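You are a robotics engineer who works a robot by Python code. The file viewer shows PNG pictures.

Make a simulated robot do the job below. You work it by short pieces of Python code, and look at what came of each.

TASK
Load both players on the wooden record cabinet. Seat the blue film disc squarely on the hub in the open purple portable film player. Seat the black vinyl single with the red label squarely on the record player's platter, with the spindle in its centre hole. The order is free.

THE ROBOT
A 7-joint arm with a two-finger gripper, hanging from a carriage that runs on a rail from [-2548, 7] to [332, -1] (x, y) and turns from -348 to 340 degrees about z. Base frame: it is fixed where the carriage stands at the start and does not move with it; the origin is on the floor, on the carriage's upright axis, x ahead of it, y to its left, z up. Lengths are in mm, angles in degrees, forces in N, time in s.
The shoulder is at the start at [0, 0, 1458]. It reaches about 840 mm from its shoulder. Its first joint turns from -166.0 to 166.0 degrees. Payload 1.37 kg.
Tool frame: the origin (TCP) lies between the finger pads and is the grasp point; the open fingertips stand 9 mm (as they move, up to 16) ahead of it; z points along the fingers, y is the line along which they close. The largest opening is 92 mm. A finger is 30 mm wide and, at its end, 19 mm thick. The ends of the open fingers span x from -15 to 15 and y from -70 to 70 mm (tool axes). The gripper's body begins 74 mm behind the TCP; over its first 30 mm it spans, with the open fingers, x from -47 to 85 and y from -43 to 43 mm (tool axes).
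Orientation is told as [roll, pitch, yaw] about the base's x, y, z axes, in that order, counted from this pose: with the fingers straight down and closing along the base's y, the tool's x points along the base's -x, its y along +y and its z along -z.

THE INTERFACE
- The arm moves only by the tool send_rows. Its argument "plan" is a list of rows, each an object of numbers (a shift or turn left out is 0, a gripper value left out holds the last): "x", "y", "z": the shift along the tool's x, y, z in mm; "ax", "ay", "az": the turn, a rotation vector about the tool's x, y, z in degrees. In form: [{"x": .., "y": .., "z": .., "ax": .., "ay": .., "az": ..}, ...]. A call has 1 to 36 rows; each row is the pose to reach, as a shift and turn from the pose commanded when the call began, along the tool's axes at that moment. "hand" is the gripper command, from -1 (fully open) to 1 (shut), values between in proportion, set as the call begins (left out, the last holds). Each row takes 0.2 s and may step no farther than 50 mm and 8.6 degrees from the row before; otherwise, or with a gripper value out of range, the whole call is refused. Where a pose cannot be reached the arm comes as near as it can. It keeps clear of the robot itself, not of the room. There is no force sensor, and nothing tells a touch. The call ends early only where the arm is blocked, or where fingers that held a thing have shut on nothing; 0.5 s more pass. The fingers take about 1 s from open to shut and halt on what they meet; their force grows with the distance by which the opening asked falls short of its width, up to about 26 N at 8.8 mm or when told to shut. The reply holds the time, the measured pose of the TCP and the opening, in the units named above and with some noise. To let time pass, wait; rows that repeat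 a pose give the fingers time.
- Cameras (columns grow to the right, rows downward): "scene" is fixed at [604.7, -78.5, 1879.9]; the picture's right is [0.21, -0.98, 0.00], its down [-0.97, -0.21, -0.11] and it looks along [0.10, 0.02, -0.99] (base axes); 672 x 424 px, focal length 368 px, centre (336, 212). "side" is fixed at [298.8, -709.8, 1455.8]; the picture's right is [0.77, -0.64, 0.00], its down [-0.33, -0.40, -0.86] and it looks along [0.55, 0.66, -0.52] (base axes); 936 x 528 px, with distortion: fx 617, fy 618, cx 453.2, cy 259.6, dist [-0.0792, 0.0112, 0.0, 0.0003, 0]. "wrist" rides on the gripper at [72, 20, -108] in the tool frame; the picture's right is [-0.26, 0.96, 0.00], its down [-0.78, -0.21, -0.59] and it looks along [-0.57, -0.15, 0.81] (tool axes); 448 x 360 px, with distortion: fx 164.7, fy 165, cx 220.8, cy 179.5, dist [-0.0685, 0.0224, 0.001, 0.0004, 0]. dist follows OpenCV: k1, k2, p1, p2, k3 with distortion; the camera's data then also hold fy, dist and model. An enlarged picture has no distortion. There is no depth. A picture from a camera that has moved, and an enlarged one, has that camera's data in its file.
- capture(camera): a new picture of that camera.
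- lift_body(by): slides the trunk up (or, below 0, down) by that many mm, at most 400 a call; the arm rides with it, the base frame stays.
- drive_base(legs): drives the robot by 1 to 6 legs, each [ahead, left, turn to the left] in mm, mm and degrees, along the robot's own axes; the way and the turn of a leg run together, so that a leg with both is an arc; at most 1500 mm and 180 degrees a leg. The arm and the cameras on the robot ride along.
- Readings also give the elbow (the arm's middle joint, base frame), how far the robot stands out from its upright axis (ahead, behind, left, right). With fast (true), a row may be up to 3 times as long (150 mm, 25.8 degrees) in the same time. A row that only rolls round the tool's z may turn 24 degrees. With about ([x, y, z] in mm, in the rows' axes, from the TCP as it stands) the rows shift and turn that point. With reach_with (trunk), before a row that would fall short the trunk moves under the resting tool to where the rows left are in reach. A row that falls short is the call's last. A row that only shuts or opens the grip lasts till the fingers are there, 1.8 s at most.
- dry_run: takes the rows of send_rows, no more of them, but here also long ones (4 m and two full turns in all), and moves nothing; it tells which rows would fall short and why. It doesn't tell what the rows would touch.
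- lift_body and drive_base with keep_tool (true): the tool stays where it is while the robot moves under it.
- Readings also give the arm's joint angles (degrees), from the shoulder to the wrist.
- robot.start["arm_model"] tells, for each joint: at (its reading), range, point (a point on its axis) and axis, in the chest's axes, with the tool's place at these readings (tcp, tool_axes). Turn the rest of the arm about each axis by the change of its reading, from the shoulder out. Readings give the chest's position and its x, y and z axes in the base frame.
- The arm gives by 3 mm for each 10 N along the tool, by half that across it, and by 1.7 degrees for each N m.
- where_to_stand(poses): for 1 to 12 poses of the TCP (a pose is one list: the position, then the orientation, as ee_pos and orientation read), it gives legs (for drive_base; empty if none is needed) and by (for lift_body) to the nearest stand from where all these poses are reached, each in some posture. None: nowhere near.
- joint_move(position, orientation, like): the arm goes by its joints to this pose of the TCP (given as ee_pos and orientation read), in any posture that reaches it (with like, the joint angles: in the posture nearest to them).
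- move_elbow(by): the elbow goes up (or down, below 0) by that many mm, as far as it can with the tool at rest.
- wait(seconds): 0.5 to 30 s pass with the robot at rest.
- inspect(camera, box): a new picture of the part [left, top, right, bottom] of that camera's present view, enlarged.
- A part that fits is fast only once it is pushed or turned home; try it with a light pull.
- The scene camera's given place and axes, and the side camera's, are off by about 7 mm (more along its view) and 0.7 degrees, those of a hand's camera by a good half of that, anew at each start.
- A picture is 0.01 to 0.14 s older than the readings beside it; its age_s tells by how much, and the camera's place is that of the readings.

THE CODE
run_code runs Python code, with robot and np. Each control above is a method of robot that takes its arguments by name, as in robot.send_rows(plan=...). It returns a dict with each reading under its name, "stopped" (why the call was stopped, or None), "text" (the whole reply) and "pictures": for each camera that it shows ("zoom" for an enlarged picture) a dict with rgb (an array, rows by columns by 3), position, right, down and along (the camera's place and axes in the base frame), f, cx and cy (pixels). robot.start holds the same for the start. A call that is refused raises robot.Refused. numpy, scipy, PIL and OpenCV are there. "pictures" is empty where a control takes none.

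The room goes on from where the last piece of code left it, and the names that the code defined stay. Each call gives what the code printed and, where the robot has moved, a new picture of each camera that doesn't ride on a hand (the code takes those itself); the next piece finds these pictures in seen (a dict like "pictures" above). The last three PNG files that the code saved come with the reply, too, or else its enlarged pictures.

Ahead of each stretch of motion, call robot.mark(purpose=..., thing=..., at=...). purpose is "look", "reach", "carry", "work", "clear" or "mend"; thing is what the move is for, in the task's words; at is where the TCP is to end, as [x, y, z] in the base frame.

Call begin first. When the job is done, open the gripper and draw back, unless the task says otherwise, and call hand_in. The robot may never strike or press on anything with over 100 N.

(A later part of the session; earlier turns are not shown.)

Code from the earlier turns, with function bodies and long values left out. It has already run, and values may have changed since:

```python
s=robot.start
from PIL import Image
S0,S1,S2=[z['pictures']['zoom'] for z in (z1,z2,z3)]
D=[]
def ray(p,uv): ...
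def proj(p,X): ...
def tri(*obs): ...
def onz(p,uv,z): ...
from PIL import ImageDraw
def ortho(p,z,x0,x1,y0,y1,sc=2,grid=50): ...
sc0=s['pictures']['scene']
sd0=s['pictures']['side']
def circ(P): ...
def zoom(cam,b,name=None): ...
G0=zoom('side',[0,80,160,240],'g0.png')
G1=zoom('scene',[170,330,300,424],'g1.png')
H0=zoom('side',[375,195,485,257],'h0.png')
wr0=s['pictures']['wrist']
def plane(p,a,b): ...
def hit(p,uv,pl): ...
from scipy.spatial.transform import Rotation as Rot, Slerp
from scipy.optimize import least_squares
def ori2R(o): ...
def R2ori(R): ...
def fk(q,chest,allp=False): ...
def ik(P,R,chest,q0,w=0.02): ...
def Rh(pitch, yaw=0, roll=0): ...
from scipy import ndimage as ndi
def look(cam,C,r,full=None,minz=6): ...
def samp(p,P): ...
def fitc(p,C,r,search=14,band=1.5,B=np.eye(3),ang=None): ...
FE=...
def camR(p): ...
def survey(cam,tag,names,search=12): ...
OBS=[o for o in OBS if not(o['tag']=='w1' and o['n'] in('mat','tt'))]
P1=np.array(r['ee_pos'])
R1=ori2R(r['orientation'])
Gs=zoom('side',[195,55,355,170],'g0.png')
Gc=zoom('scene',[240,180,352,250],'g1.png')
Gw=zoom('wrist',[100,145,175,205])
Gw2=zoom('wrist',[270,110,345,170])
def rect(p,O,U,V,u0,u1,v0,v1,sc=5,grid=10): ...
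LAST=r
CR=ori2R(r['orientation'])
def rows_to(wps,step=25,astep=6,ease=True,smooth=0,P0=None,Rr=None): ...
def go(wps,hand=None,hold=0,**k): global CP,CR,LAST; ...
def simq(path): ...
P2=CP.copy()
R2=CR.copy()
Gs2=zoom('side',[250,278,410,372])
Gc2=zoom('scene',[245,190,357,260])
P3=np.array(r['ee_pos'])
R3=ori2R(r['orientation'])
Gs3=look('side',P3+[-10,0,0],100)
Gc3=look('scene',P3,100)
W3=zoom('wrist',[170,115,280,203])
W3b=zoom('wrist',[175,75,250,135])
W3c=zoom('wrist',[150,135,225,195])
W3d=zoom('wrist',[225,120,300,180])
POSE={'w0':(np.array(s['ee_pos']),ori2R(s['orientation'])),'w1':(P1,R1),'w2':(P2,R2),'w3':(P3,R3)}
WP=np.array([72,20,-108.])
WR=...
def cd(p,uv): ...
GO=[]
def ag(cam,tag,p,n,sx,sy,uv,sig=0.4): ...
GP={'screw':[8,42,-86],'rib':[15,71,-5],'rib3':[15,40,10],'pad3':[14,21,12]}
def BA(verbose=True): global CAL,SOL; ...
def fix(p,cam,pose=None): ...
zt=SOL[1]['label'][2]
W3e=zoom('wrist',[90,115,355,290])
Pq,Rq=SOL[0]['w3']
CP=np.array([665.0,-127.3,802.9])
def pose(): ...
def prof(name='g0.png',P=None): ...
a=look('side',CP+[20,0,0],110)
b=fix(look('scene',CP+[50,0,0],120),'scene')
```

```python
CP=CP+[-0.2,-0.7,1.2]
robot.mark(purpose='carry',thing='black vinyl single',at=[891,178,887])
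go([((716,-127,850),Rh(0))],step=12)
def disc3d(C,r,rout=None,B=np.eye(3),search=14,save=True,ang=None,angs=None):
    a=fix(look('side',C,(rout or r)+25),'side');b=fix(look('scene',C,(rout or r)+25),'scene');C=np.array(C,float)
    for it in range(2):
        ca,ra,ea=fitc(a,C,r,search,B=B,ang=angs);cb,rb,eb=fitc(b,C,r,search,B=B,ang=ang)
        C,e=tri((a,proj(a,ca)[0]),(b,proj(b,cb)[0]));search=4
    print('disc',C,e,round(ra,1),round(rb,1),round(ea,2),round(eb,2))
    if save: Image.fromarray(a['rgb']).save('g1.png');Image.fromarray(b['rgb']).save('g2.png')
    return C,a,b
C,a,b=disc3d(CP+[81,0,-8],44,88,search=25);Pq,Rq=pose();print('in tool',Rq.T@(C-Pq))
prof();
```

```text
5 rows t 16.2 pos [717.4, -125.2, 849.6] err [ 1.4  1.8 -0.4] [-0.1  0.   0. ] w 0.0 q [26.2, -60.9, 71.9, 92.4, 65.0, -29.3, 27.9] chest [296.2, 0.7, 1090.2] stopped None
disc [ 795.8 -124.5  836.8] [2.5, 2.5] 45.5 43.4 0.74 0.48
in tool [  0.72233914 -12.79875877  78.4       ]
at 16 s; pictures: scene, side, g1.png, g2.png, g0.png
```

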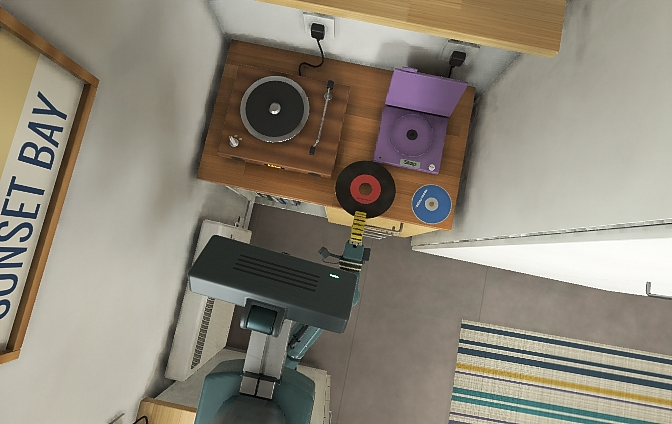

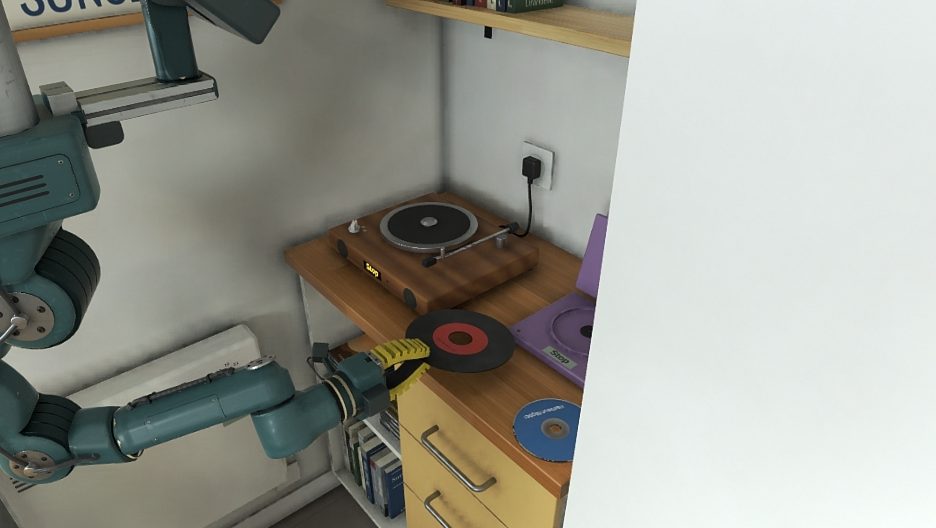

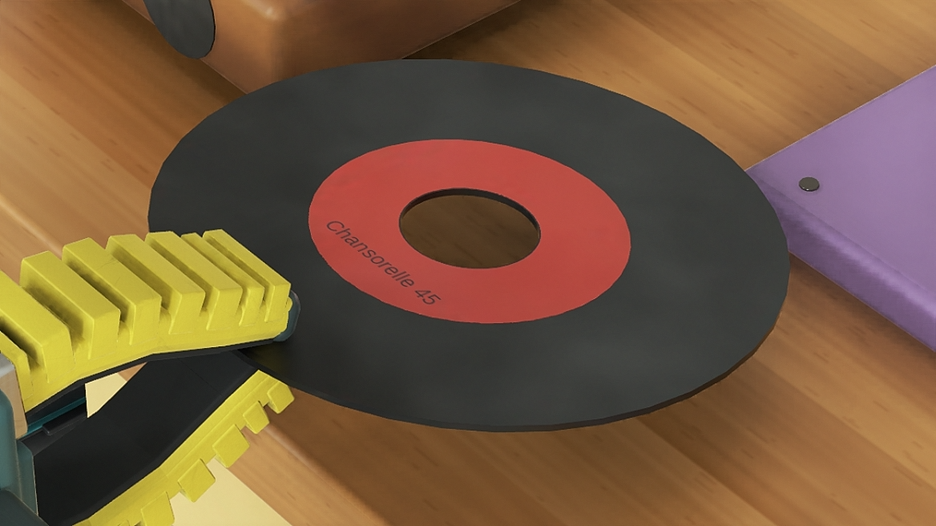

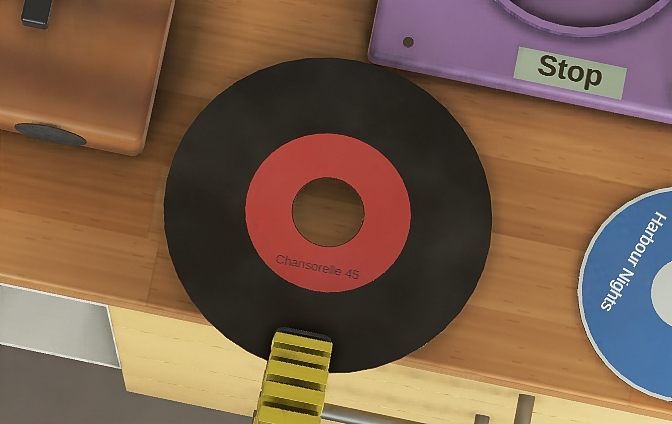

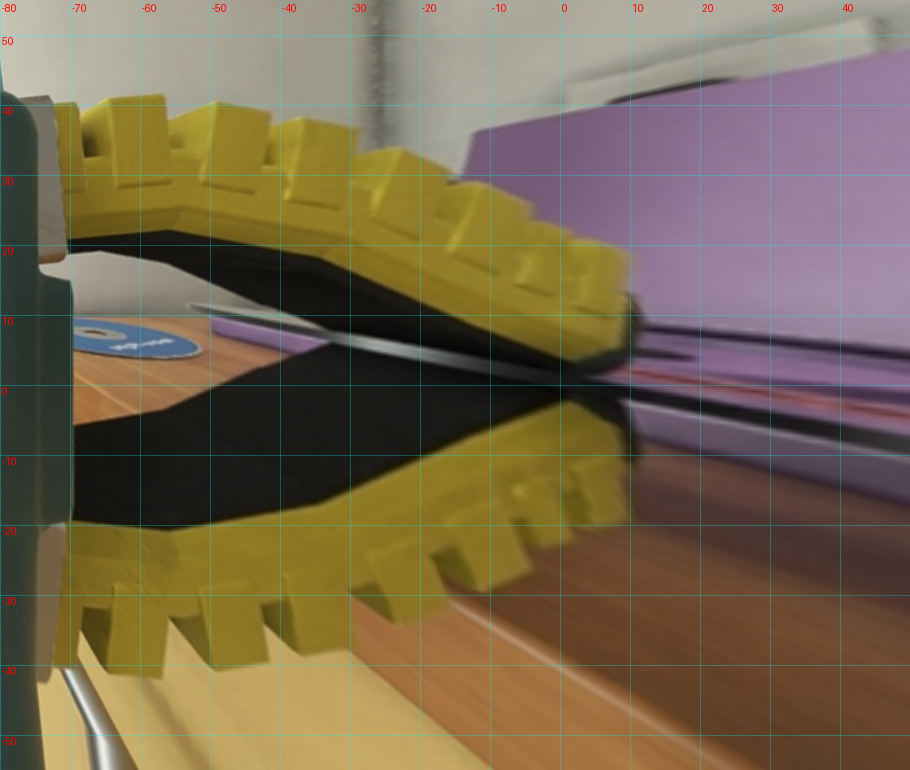

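```python
def edges(p,C,B,r,band,ang=(0,360),n=120):
    a=np.radians(np.linspace(ang[0],ang[1],n,endpoint=False));ca,sa=np.cos(a),np.sin(a);m=int((band+1)*20)+1
    rr=r+np.linspace(-band-1,band+1,m);Pp=C+np.stack([np.outer(ca,rr),np.outer(sa,rr),np.zeros((n,m))],-1)@B.T
    G=np.linalg.norm(np.gradient(ndi.gaussian_filter(samp(p,Pp),(0,3,0)),axis=1),axis=-1);G[:,np.abs(rr-r)>band]=0
    w=G.max(1);ok=w>0.3*np.median(w);uv=proj(p,Pp[np.arange(n),G.argmax(1)][ok])
    return np.array([ray(p,u)[1] for u in uv])
def fit3d(items,C,tilt=(0,0),bands=(7,3,1.5)):
    x=np.r_[C,tilt];Bf=lambda x:Rot.from_euler('xy',x[3:5],degrees=True).as_matrix()
    for band in bands:
        E=[(it[0]['position'],edges(it[0],x[:3],Bf(x),it[1],band,*it[2:]),it[1]) for it in items]
        def f(x):
            n=Bf(x)[:,2];return np.concatenate([np.linalg.norm(o+d*(((x[:3]-o)@n)/(d@n))[:,None]-x[:3],axis=1)-r for o,d,r in E])
        s_=least_squares(f,x,loss='cauchy',f_scale=band/6);x=s_.x
    print('centre',x[:3].round(1),'roll,pitch',x[3:].round(1),'res',np.median(np.abs(s_.fun)).round(2));return x
def both(C,r,save=True):
    a=fix(look('side',C,r),'side');b=fix(look('scene',C,r),'scene')
    if save: Image.fromarray(a['rgb']).save('g1.png');Image.fromarray(b['rgb']).save('g2.png')
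    return a,b
x=fit3d([(a,44),(b,44)],C,(0,10));print(Rq.T@(x[:3]-Pq))
go([((725,-120,945),Rh(0)),((810,90,965),Rh(2)),((880,178,940),Rh(5))],step=24,smooth=2)
Pq,Rq=pose();C=Pq+Rq@[0.7,-13,79];a,b=both(C,125)
x=fit3d([(a,44),(b,44)],C,(0,15),bands=(12,6,3,1.5));print(Rq.T@(x[:3]-Pq))
W4=zoom('wrist',[110,50,300,210],'g0.png')
```

```text
centre [ 797.5 -125.7  840.2] roll,pitch [-0.3  7.3] res 0.1
[-0.4429219  -9.3773454  80.05223838]
23 rows t 21.4 pos [880.2, 179.5, 939.9] err [ 0.2  1.5 -0.1] [-0.4 -0.1 -0.2] w 0.0 q [-31.2, -3.8, 52.4, 58.6, -57.5, -38.0, 143.6] chest [296.6, -1.9, 1089.7] stopped None
centre [958.9 178.4 919.4] roll,pitch [-0.3 14.1] res 0.11
[ -0.71188432 -13.74466628  80.16778187]
at 21 s; pictures: scene, side, g1.png, g2.png, g0.png
```

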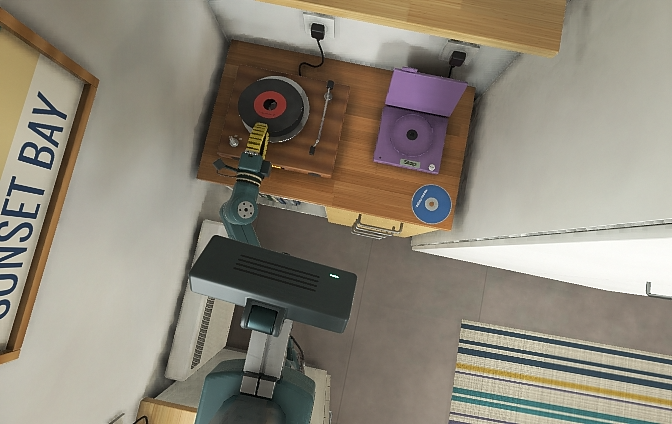

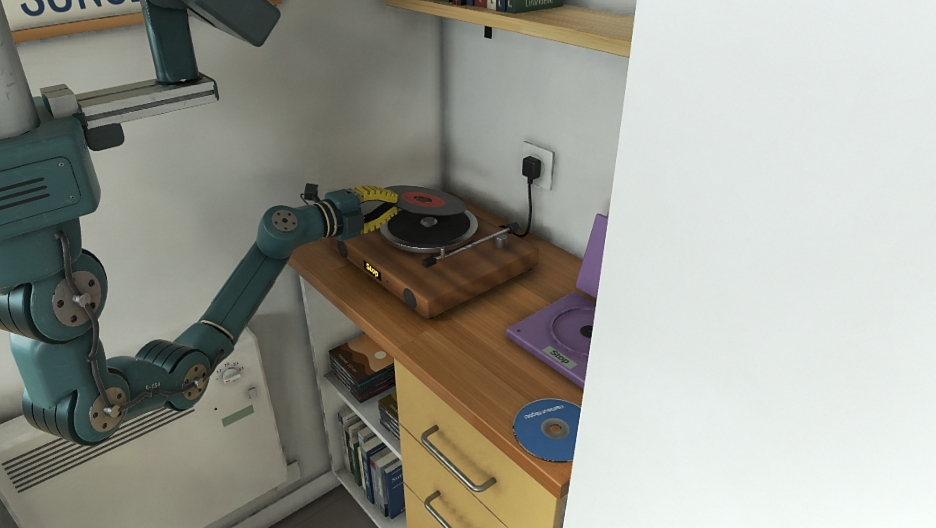

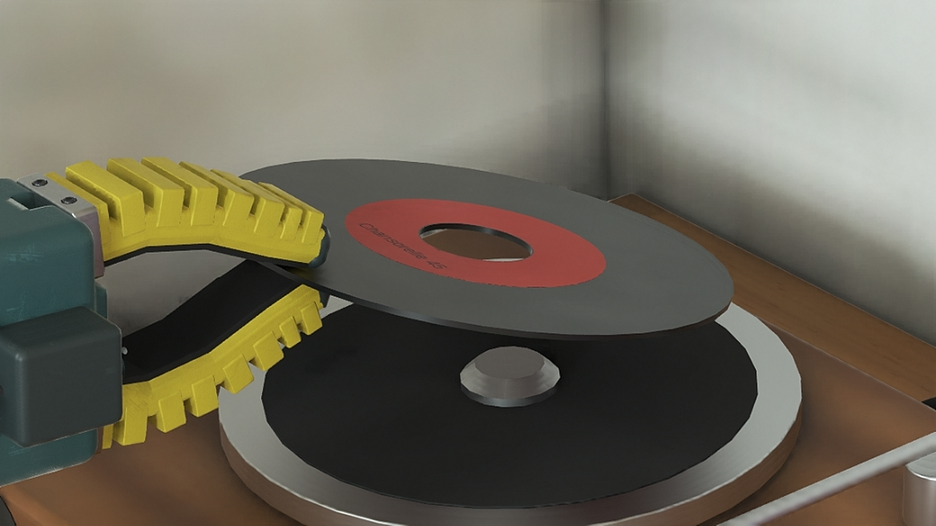

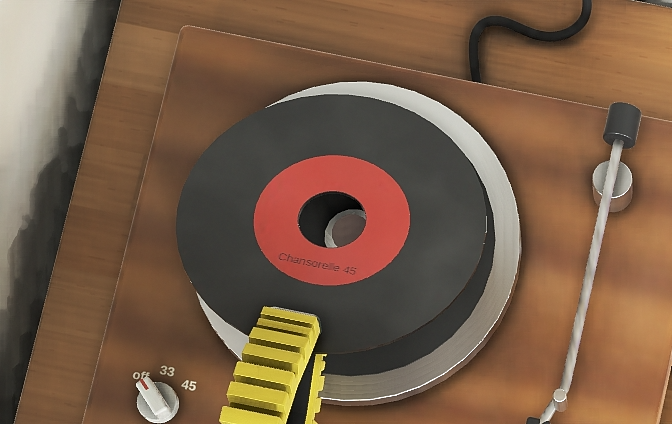

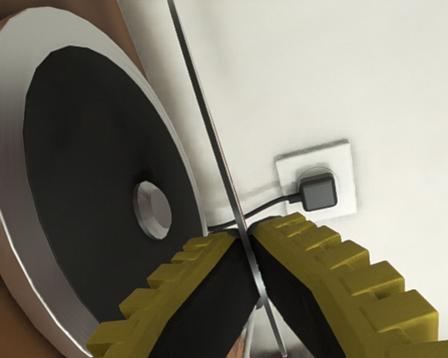

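```python
POSE['w4']=pose()
ag('side','w4',a,'screw',1,1,(39,182));ag('side','w4',a,'screw',-1,1,(69,199))
OBS=[o for o in OBS if o['n']!='tt']
FE['mat']=([971,178,862],84.7);FE['sp']=([971,178,871.5],12)
def addc(cam,tag,n,p,search=6,ang=None,band=1.5):
    C,r=FE[n];c,rr,e=fitc(p,C,r,search,ang=ang,band=band);d=camR(p).T@(c-p['position'])
    OBS.append(dict(cam=cam,tag=tag,n=n,d=d/np.linalg.norm(d),ar=rr/np.linalg.norm(d)));print(tag,n,c.round(1),round(rr,2),round(e,2))
    im=ortho(p,c[2],c[0]-r-12,c[0]+r+12,c[1]-r-12,c[1]+r+12,sc=120/(r+12),grid=0);dd=ImageDraw.Draw(im);q=120*rr/(r+12);dd.ellipse([120-q,120-q,120+q,120+q],outline=(0,255,0));return np.array(im)[:240,:240]
W4b=zoom('wrist',[137,113,212,173]);W4c=zoom('wrist',[90,55,240,230])
t=[addc('wrist','w4','mat',fix(W4c,'wrist')),addc('wrist','w4','sp',fix(W4b,'wrist'),3),addc('side','side','sp',fix(H0,'side'),3),addc('scene','scene','sp',fix(S1,'scene'),3)]
Image.fromarray(np.hstack(t)).save('t.png');BA()
print('plinth',tri((fix(S1,'scene'),(201,270)),(fix(D[1],'side'),(213,183))),'knob',tri((fix(S1,'scene'),(173,269)),(fix(D[1],'side'),(177,147))))
```

```text
w4 mat [975.1 176.9 862. ] 85.18 0.17
w4 sp [974.1 177.  871.5] 11.89 0.09
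side sp [969.5 176.  871.5] 11.82 0.07
scene sp [970.8 177.9 871.5] 11.8 0.07
side w3 rib3 [-0.5 -0.9  0.1]
scene w3 rib3 [ 0.8  0.6 -0.1]
scene w3 rib3 [ 0.9 -0.  -0.1]
wrist w1 rib [ 0.4 -1.   0.3]
[[-3.71  1.4   5.43 -0.08 -0.25 -0.65]
 [ 3.81 -0.99 -4.52  0.19  0.29  0.06]
 [-7.86  0.24  6.44  0.21  0.2  -0.13]] cost 37.17773079626093
dvd [ 800.3 -328.6  802.1   19.9] [0.8 0.7 0.9]
label [ 796.4 -125.9  801.8   44. ] [0.6 0.5 0.7]
led [ 903.1 -150.8  818.2    3. ] [0.7 0.6 0.8]
mat [970.8 178.2 863.2  84.4] [0.8 0.6 0.9]
sp [970.4 178.2 872.2  12. ] [0.8 0.6 0.9]
{'screw': array([  8.3,  40.6, -82. ]), 'rib': array([14.6, 71.5, -1.7]), 'rib3': array([14.8, 41.1,  9.4]), 'pad3': array([12.1, 21.6,  8.8])}
{'w0': array([ 360.1,   65.6, 1152.3]), 'w1': array([ 655.6,   65.7, 1152.1]), 'w2': array([656.2,  65.9, 784.3]), 'w3': array([ 665.4, -127.2,  803.1]), 'w4': array([880.4, 178.9, 939. ])}
plinth (array([865. , 257.5, 851.2]), [0.2, 0.2]) knob (array([855.9, 277.7, 869.1]), [0.0, 0.0])
at 21 s; pictures: t.png
```

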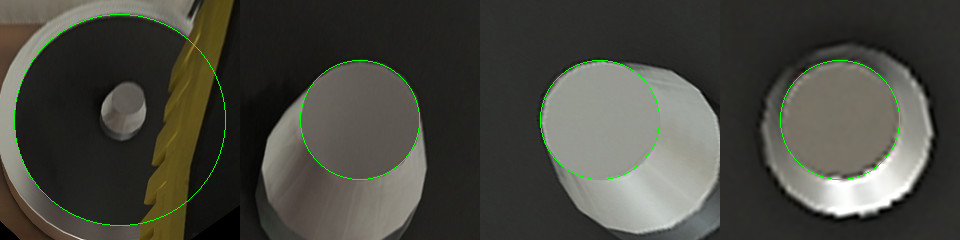

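```python
CP=CP+[0.3,1.1,-0.6]
def tcp(pt_world,pt_tool,R): return np.array(pt_world,float)-R@np.array(pt_tool,float)
T=tcp((904,178.8,907.5),(0,0,9),Rh(15))
robot.mark(purpose='carry',thing='black vinyl single',at=T.round(1).tolist())
go([(tcp((902,178.8,917),(0,0,9),Rh(10)),Rh(10)),(T,Rh(15),6)],step=9,smooth=.7)
Pq,Rq=pose();C=Pq+Rq@[-0.7,0,81];a,b=both(C,125)
x=fit3d([(a,44),(b,44)],C,(0,15),bands=(12,6,3,1.5));print(Rq.T@(x[:3]-Pq))
W5=zoom('wrist',[110,50,300,210],'g0.png')
```

```text
6 rows t 23.1 pos [895.6, 178.7, 910.0] err [ 0.3 -0.1  0.2] [-0.1  0.1 -0.1] w 0.0 q [-31.1, 0.2, 53.6, 54.4, -44.6, -45.3, 133.6] chest [296.7, -1.9, 1089.7] stopped None
centre [972.3 178.6 888.8] roll,pitch [-0.1 15.9] res 0.18
[ 0.08390631 -0.49573204 79.60333658]
at 23 s; pictures: scene, side, g1.png, g2.png, g0.png
```

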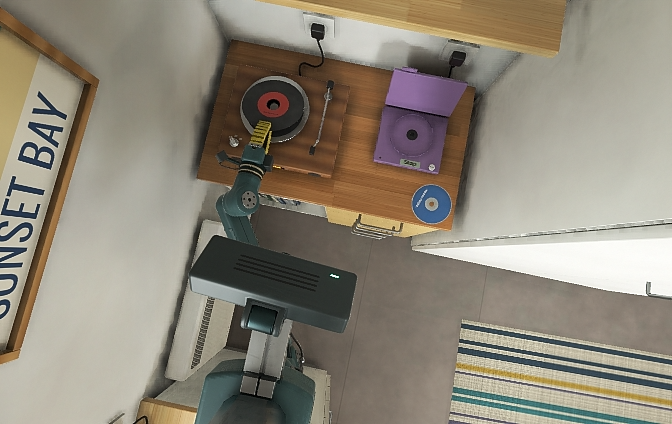

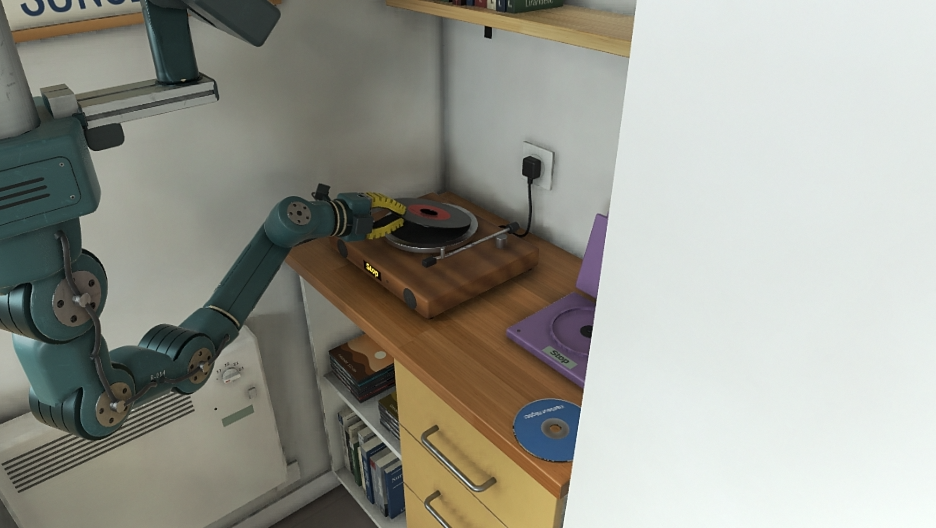

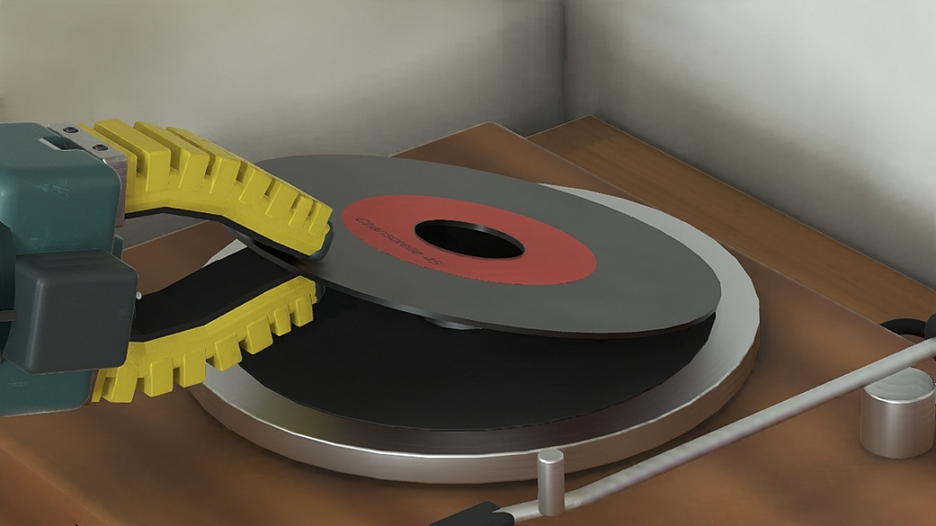

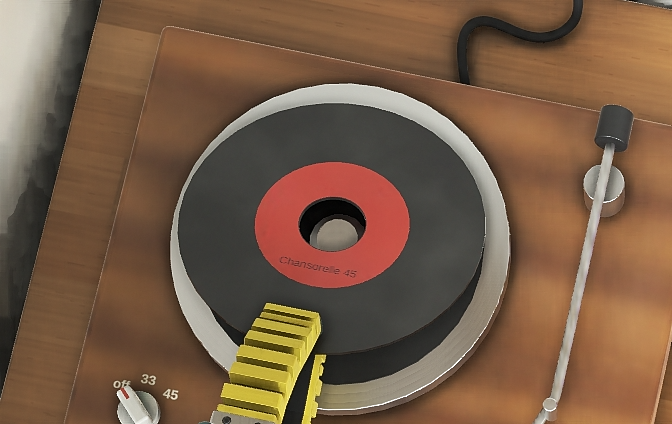

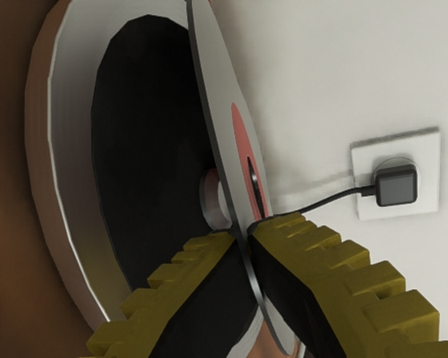

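```python
go([(CP+[1.5,0,0],CR)],hand=0.1,ease=False,hold=1)
a,b=both([950,178,878],125)
x=fit3d([(a,44),(b,44)],[970,178,878],(0,8),bands=(9,5,3,1.5));Pq,Rq=pose();print(Rq.T@(x[:3]-Pq))
def rim(x,r):
    B=Rot.from_euler('xy',x[3:5],degrees=True).as_matrix();Pq,Rq=pose();N=x[:3]-r*B[:,0];print('near rim top',N.round(1),'tool',(Rq.T@(N-Pq)).round(1),'far',(x[:3]+r*B[:,0]).round(1))
rim(x,87.3)
W5=zoom('wrist',[90,60,300,240],'g0.png')
```

```text
2 rows t 23.6 pos [897.7, 179.2, 910.3] err [0.9 0.4 0.5] [-0.1  0.1 -0.1] w 42.0 q [-30.9, 0.6, 53.5, 54.2, -44.5, -45.2, 133.5] chest [296.7, -1.9, 1089.7] stopped None
centre [974.4 178.5 880.1] roll,pitch [-0.   9.9] res 0.13
[-0.52485439 -9.12231987 81.9352512 ]
near rim top [888.4 178.5 895.1] tool [ -0.7 -17.1  -5. ] far [1060.4  178.5  865.2]
at 24 s; pictures: scene, side, g1.png, g2.png, g0.png
```

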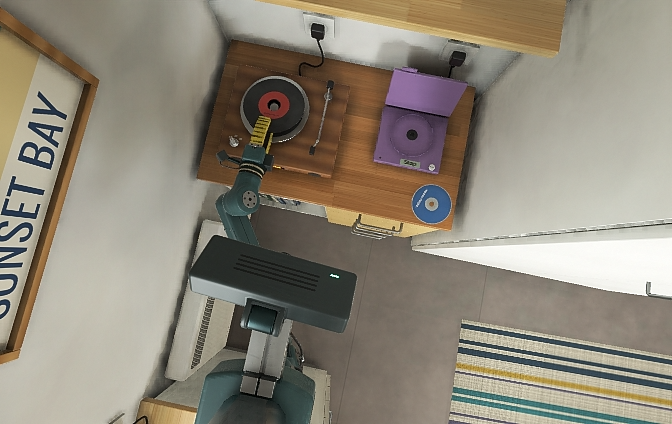

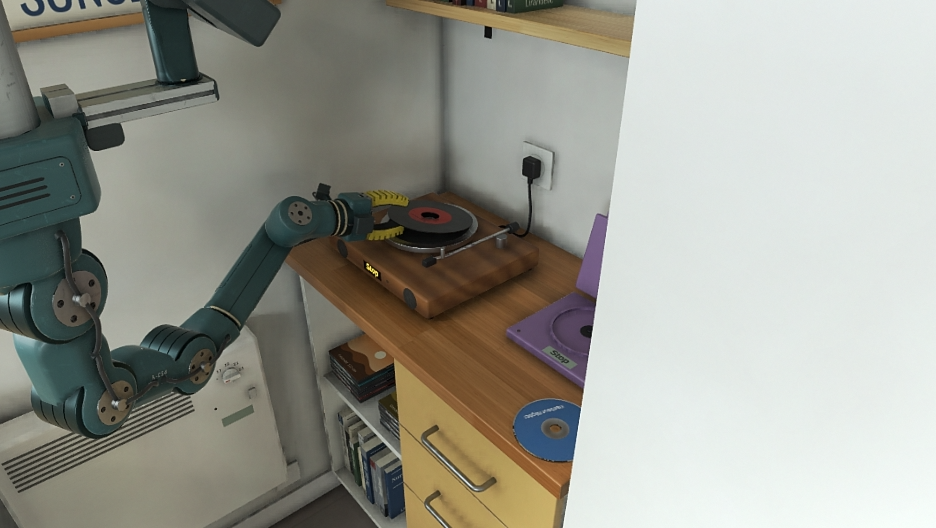

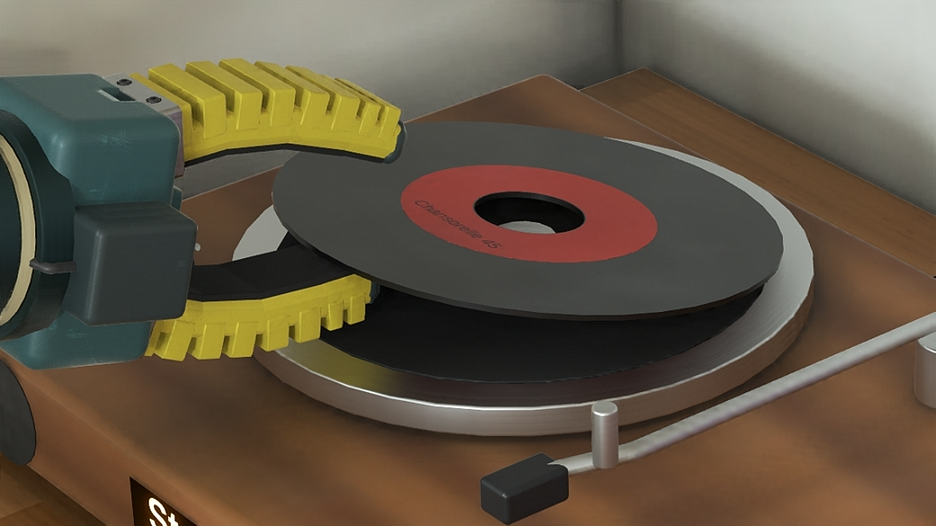

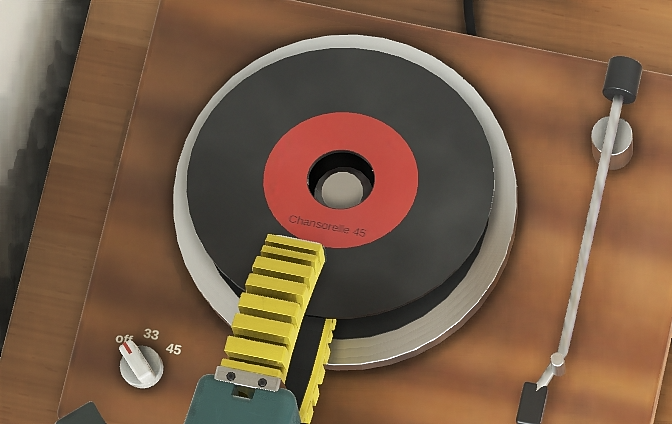

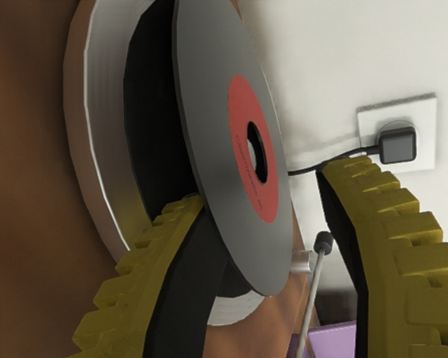

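```python
CP=CP+[0.5,0.1,0.3]
pt=(0,-20,-5);N0=CP+CR@np.array(pt);print(N0)
N1=np.array([884,178.8,891])
wps=[(tcp(N0+(N1-N0)*u*np.array([1,1,u]),pt,Rh(15+41*u)),Rh(15+41*u)) for u in np.linspace(0,1,8)[1:]]
wps.append((wps[-1][0]+[-8,0,0],Rh(56),3))
robot.mark(purpose='carry',thing='black vinyl single',at=wps[-1][0].round(1).tolist())
go(wps,astep=5)
a,b=both([950,178,878],125)
x=fit3d([(a,44),(b,44,(-120,120))],[970,178,875],(0,6.5),bands=(9,5,3,1.5));rim(x,87.3)
W5=zoom('wrist',[90,60,300,240],'g0.png')
```

```text
[887.30065753 178.9        892.10495011]
14 rows t 26.9 pos [894.2, 179.4, 898.4] err [-1.2  0.6  0.4] [-0.1 -0.2  0.1] w 42.0 q [-27.5, 27.9, 56.7, 31.3, -15.1, -85.0, 114.5] chest [296.6, -1.9, 1089.7] stopped None
centre [977.7 178.6 872.7] roll,pitch [-0.1  4.7] res 0.1
near rim top [890.7 178.6 879.9] tool [ -0.8 -13.3  13.3] far [1064.7  178.6  865.5]
at 27 s; pictures: scene, side, g1.png, g2.png, g0.png
```

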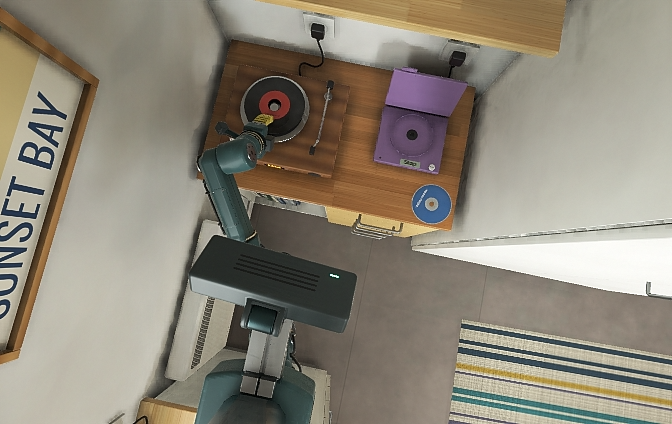

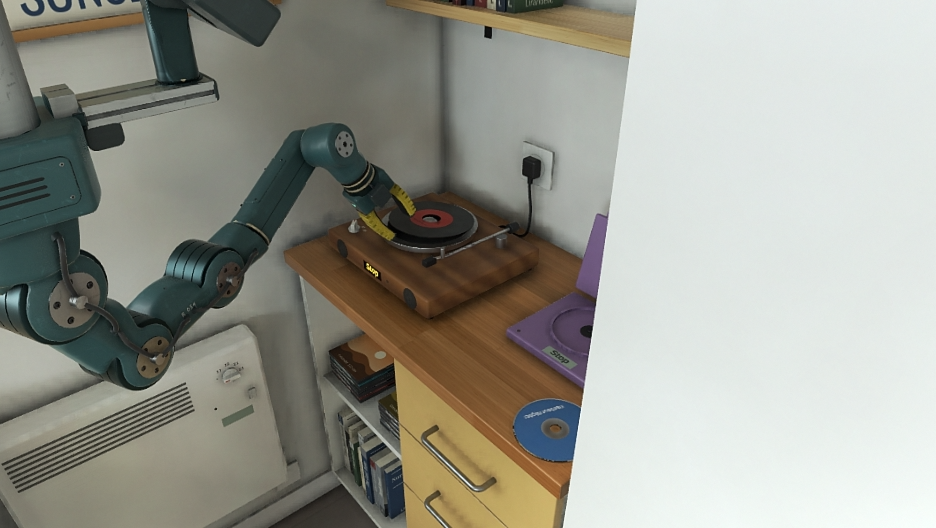

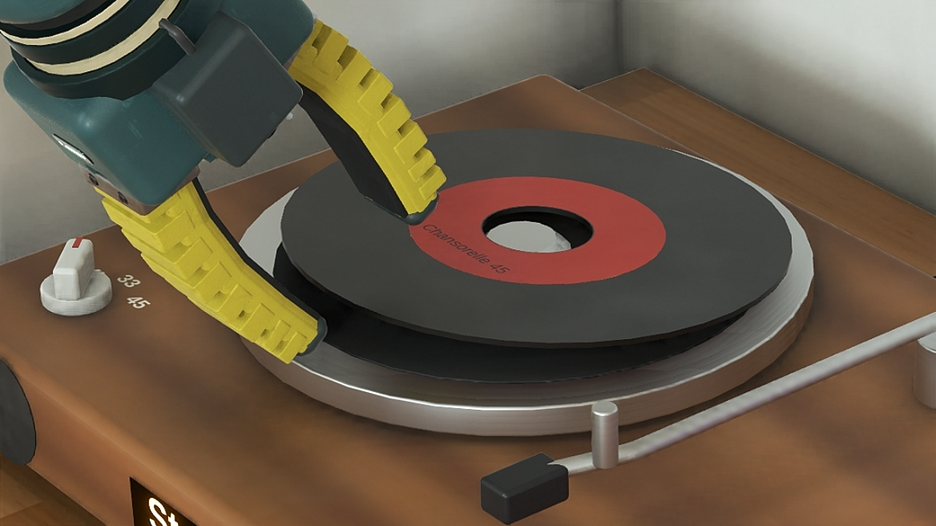

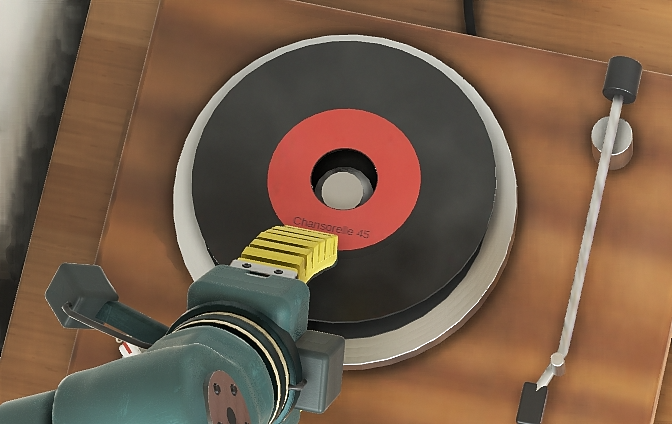

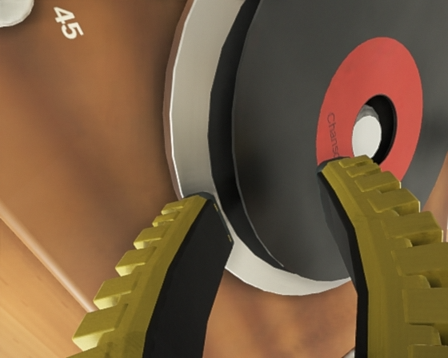

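```python
off=np.array([24,0,31.5])
robot.mark(purpose='mend',thing='black vinyl single',at=(np.array([932,178.4,868.5])+off).tolist())
go([(np.array([872,178.4,890])+off,Rh(56),12),(np.array([940,178.4,889])+off,Rh(56),22),(np.array([940,178.4,879])+off,Rh(56),7),(np.array([932,178.4,868.5])+off,Rh(56),3.5)],smooth=.6)
a,b=both([950,178,878],125)
x=fit3d([(a,44,(-120,60)),(b,44,(-100,60))],[972,178,867],(0,0),bands=(9,5,3,1.5));rim(x,87.3)
W5=zoom('wrist',[90,60,300,240],'g0.png')
```

```text
13 rows t 29.8 pos [955.7, 177.4, 899.4] err [-0.3 -1.  -0.6] [-0.1 -0.2  0.1] w 42.0 q [-24.5, 49.5, 38.4, 19.1, -13.9, -75.8, 114.0] chest [296.6, -1.9, 1089.7] stopped None
centre [969.7 178.1 866.2] roll,pitch [-0.  -0.1] res 0.09
near rim top [882.4 178.1 866.1] tool [  0.9 -79.4 -13.7] far [1057.   178.1  866.3]
at 30 s; pictures: scene, side, g1.png, g2.png, g0.png
```

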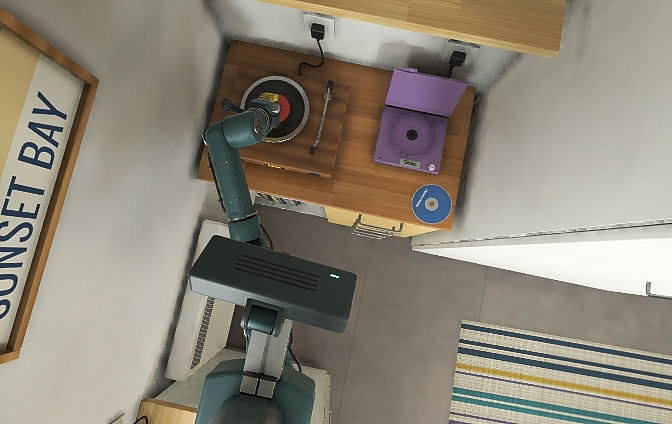

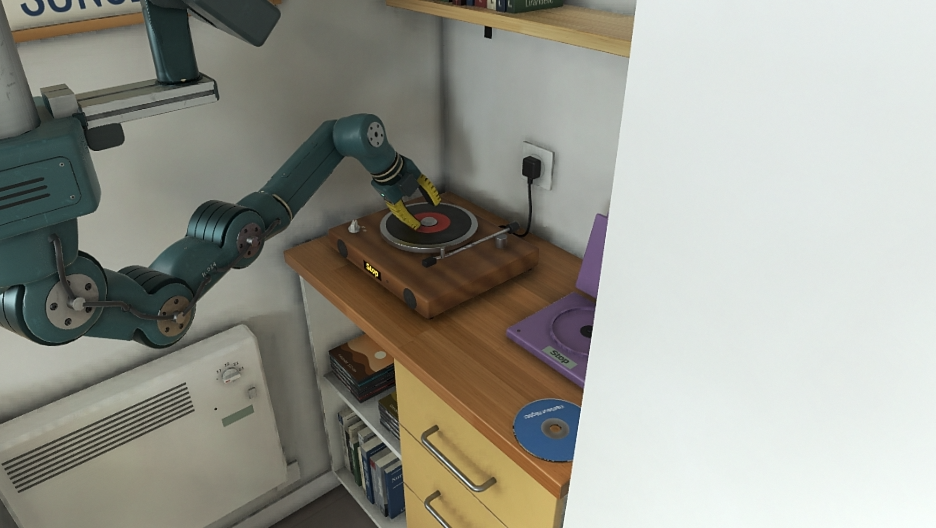

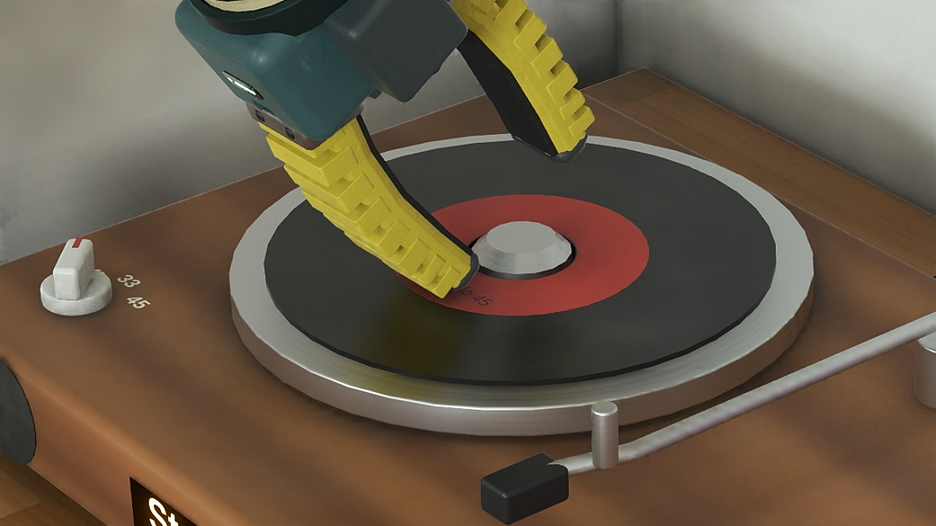

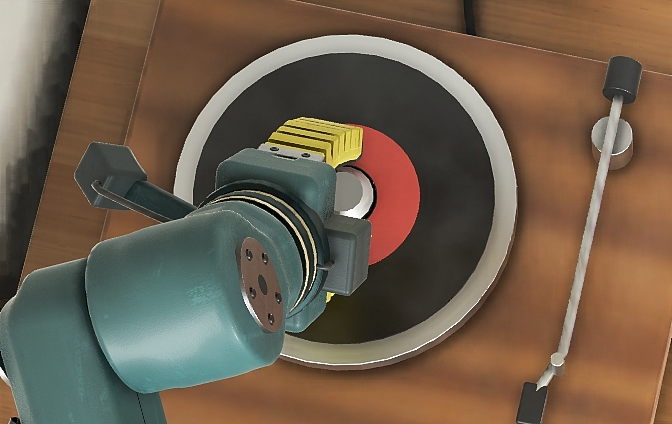

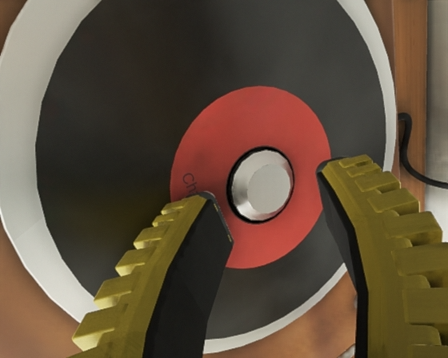

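```python
POSE['w6']=pose()
def wlook(C,r):
    return fix(look('wrist',C,r,fix(robot.capture(camera='wrist')['pictures']['wrist'],'wrist')),'wrist')
FE['sp']=([970.4,178.2,872.2],12);FE['lab2']=([969.7,178.1,866.2],44);FE['dvd']=([800.3,-328.6,802],19.9)
t=[addc('wrist','w6','sp',wlook(FE['sp'][0],25),2),addc('wrist','w6','lab2',wlook(FE['lab2'][0],55),3),addc('side','side','lab2',a,3)]
def offp(ph): return -(Rh(ph)@np.array([0,-41,9.6]))
print(offp(50))
T=np.array([785,-328.6,812])+offp(50)
robot.mark(purpose='reach',thing='blue film disc',at=T.round(1).tolist())
go([((945,170,950),Rh(56),18),((835,-150,925),Rh(53)),(T+[0,0,30],Rh(50)),(T,Rh(50),14)],step=34,smooth=1.5)
POSE['w7']=pose()
a,b=both([790,-328,820],110)
W7=wlook(FE['dvd'][0],75);Image.fromarray(W7['rgb']).save('g0.png')
```

```text
w6 sp [972.5 177.1 872.2] 11.91 0.06
w6 lab2 [971.9 177.2 866.2] 44.12 0.05
side lab2 [969.7 178.2 866.2] 43.99 0.12
[25.23706111 -0.         33.70831865]
26 rows t 35.3 pos [808.2, -329.2, 846.2] err [-2.  -0.6  0.5] [0.1 0.  0. ] w 42.0 q [35.2, 16.8, 58.5, 41.8, 22.0, -83.1, 59.0] chest [296.6, -1.9, 1089.7] stopped None
at 35 s; pictures: scene, side, g1.png, g2.png, g0.png
```

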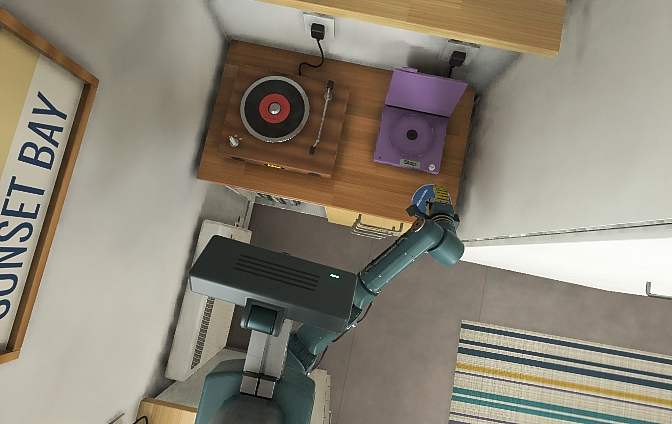

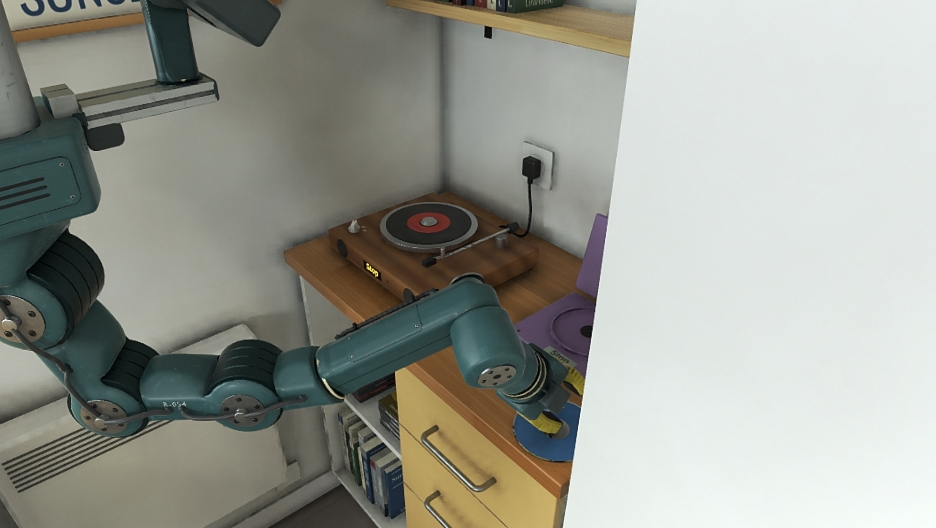

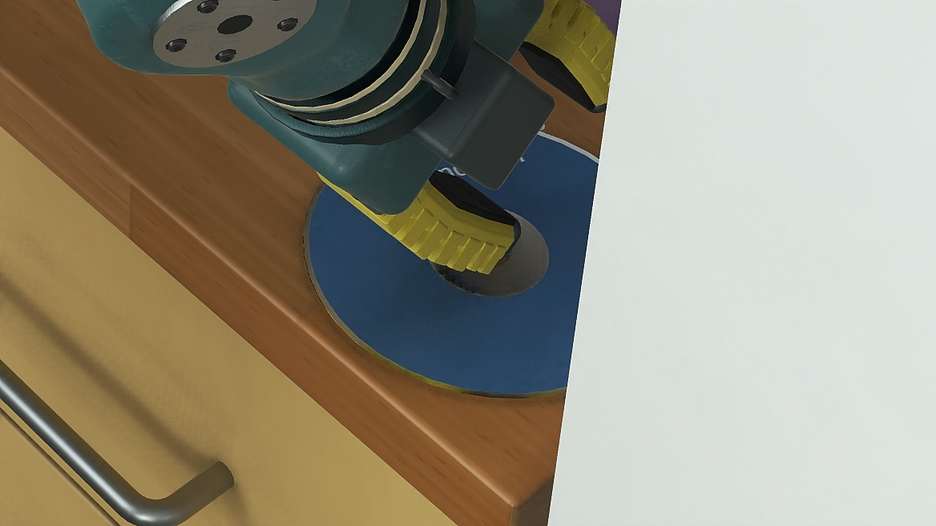

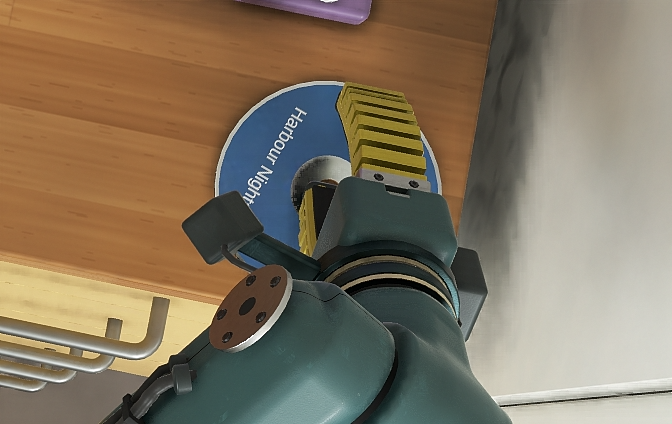

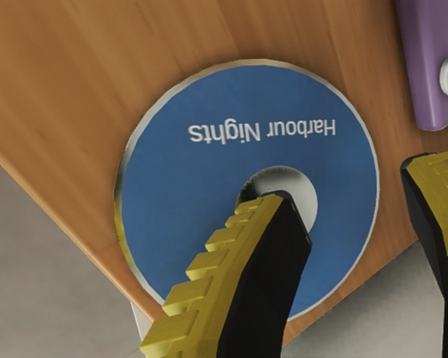

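```python
FE['blue']=([800.3,-328.6,802],58)
ag('scene','w7',b,'screw',1,1,(379,177));ag('scene','w7',b,'screw',-1,1,(414,184))
t+=[addc('wrist','w7','blue',W7,5,band=1),addc('scene','scene','blue',fix(S0,'scene'),1,band=1),addc('side','side','blue',fix(D[0],'side'),1,band=1)]
Image.fromarray(np.hstack(t[3:])).resize((1440,480)).save('t.png');BA()
```

```text
w7 blue [ 799.4 -330.1  802. ] 58.17 0.06
scene blue [ 800.5 -328.4  802. ] 57.7 0.08
side blue [ 800.3 -328.5  802. ] 57.77 0.09
side w3 rib3 [-0.6 -0.9  0.1]
scene w3 rib3 [ 0.7  0.6 -0.1]
wrist w1 rib [ 0.5 -0.8  0.3]
[[-4.78  0.92  6.25 -0.06 -0.31 -0.81]
 [ 1.14 -0.28 -4.33  0.16  0.23 -0.11]
 [-7.82  0.18  7.    0.19  0.12 -0.01]] cost 41.37364277116189
blue [ 799.9 -329.3  802.    57.8] [0.6 0.5 0.8]
dvd [ 799.8 -329.4  802.    19.9] [0.6 0.6 0.9]
lab2 [971.1 177.5 866.   44. ] [0.7 0.6 0.8]
label [ 796.5 -126.6  801.7   44. ] [0.5 0.4 0.6]
led [ 903.3 -151.8  818.2    3. ] [0.6 0.5 0.7]
mat [972.  177.5 863.   84.5] [0.7 0.5 0.8]
sp [971.7 177.5 872.   12. ] [0.7 0.5 0.7]
{'screw': array([  8.3,  40.6, -81.7]), 'rib': array([14.6, 71.5, -1.4]), 'rib3': array([14.8, 41. ,  9.7]), 'pad3': array([12.1, 21.7,  9.3])}
{'w0': array([ 359.8,   66. , 1152.4]), 'w1': array([ 655.6,   65.4, 1152.4]), 'w2': array([656.5,  65.7, 784.4]), 'w3': array([ 665. , -127.5,  803. ]), 'w4': array([880.8, 178.4, 939.1]), 'w6': array([955.1, 177.6, 899.2]), 'w7': array([ 808.7, -328.7,  846. ])}
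at 35 s; pictures: t.png
```

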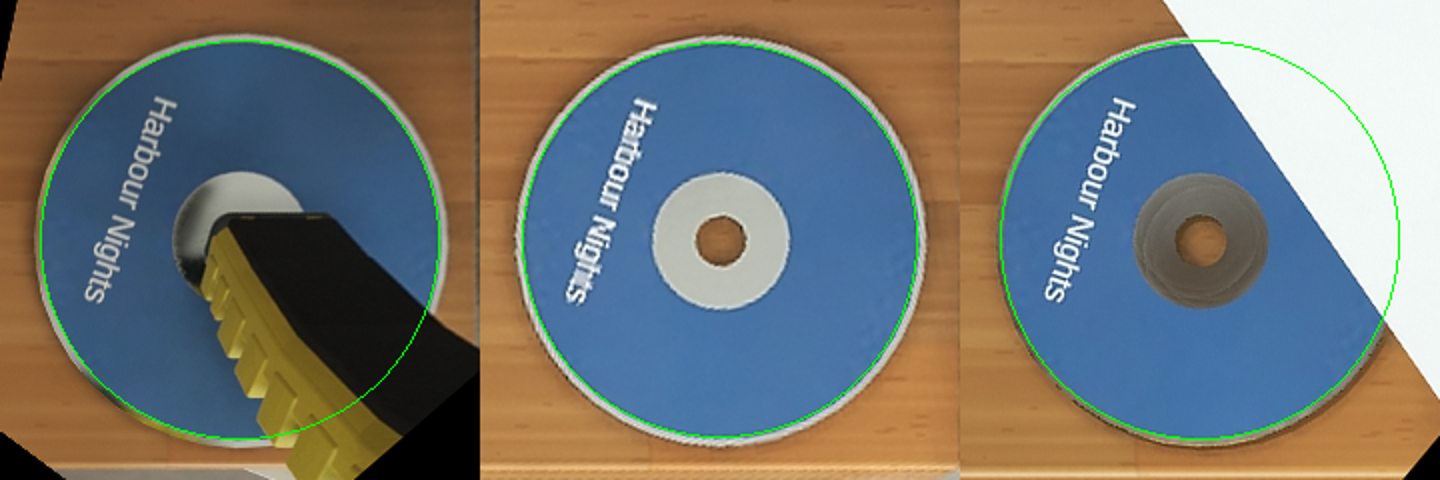

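```python
CP=np.array([809,-328.8,845.9])
T1=np.array([784,-329,799.2])+offp(50);T2=T1+[-34,0,0]
robot.mark(purpose='work',thing='blue film disc',at=T2.round(1).tolist())
go([(T1,Rh(50),5),(T2,Rh(50),7)])
a,b=both([770,-328,810],110)
W8=wlook([770,-329,802],80);Image.fromarray(W8['rgb']).save('g0.png')
print(fitc(W8,[780,-329,802],57.8,25,band=1),fitc(a,[780,-329,802],57.8,25,band=1))
```

```text
10 rows t 37.6 pos [776.9, -329.1, 835.7] err [ 1.7 -0.1  2.8] [-0.1 -0.3 -0.1] w 41.4 q [37.5, 8.5, 62.7, 47.4, 23.1, -85.1, 57.6] chest [296.9, -2.0, 1089.7] stopped None
(array([ 774.03125413, -329.73190706,  802.        ]), np.float64(57.71362783696364), 0.05283969654519893) (array([ 773.93462115, -329.84022851,  802.        ]), np.float64(57.837080572584235), 0.09440810420681345)
at 38 s; pictures: scene, side, g1.png, g2.png, g0.png
```

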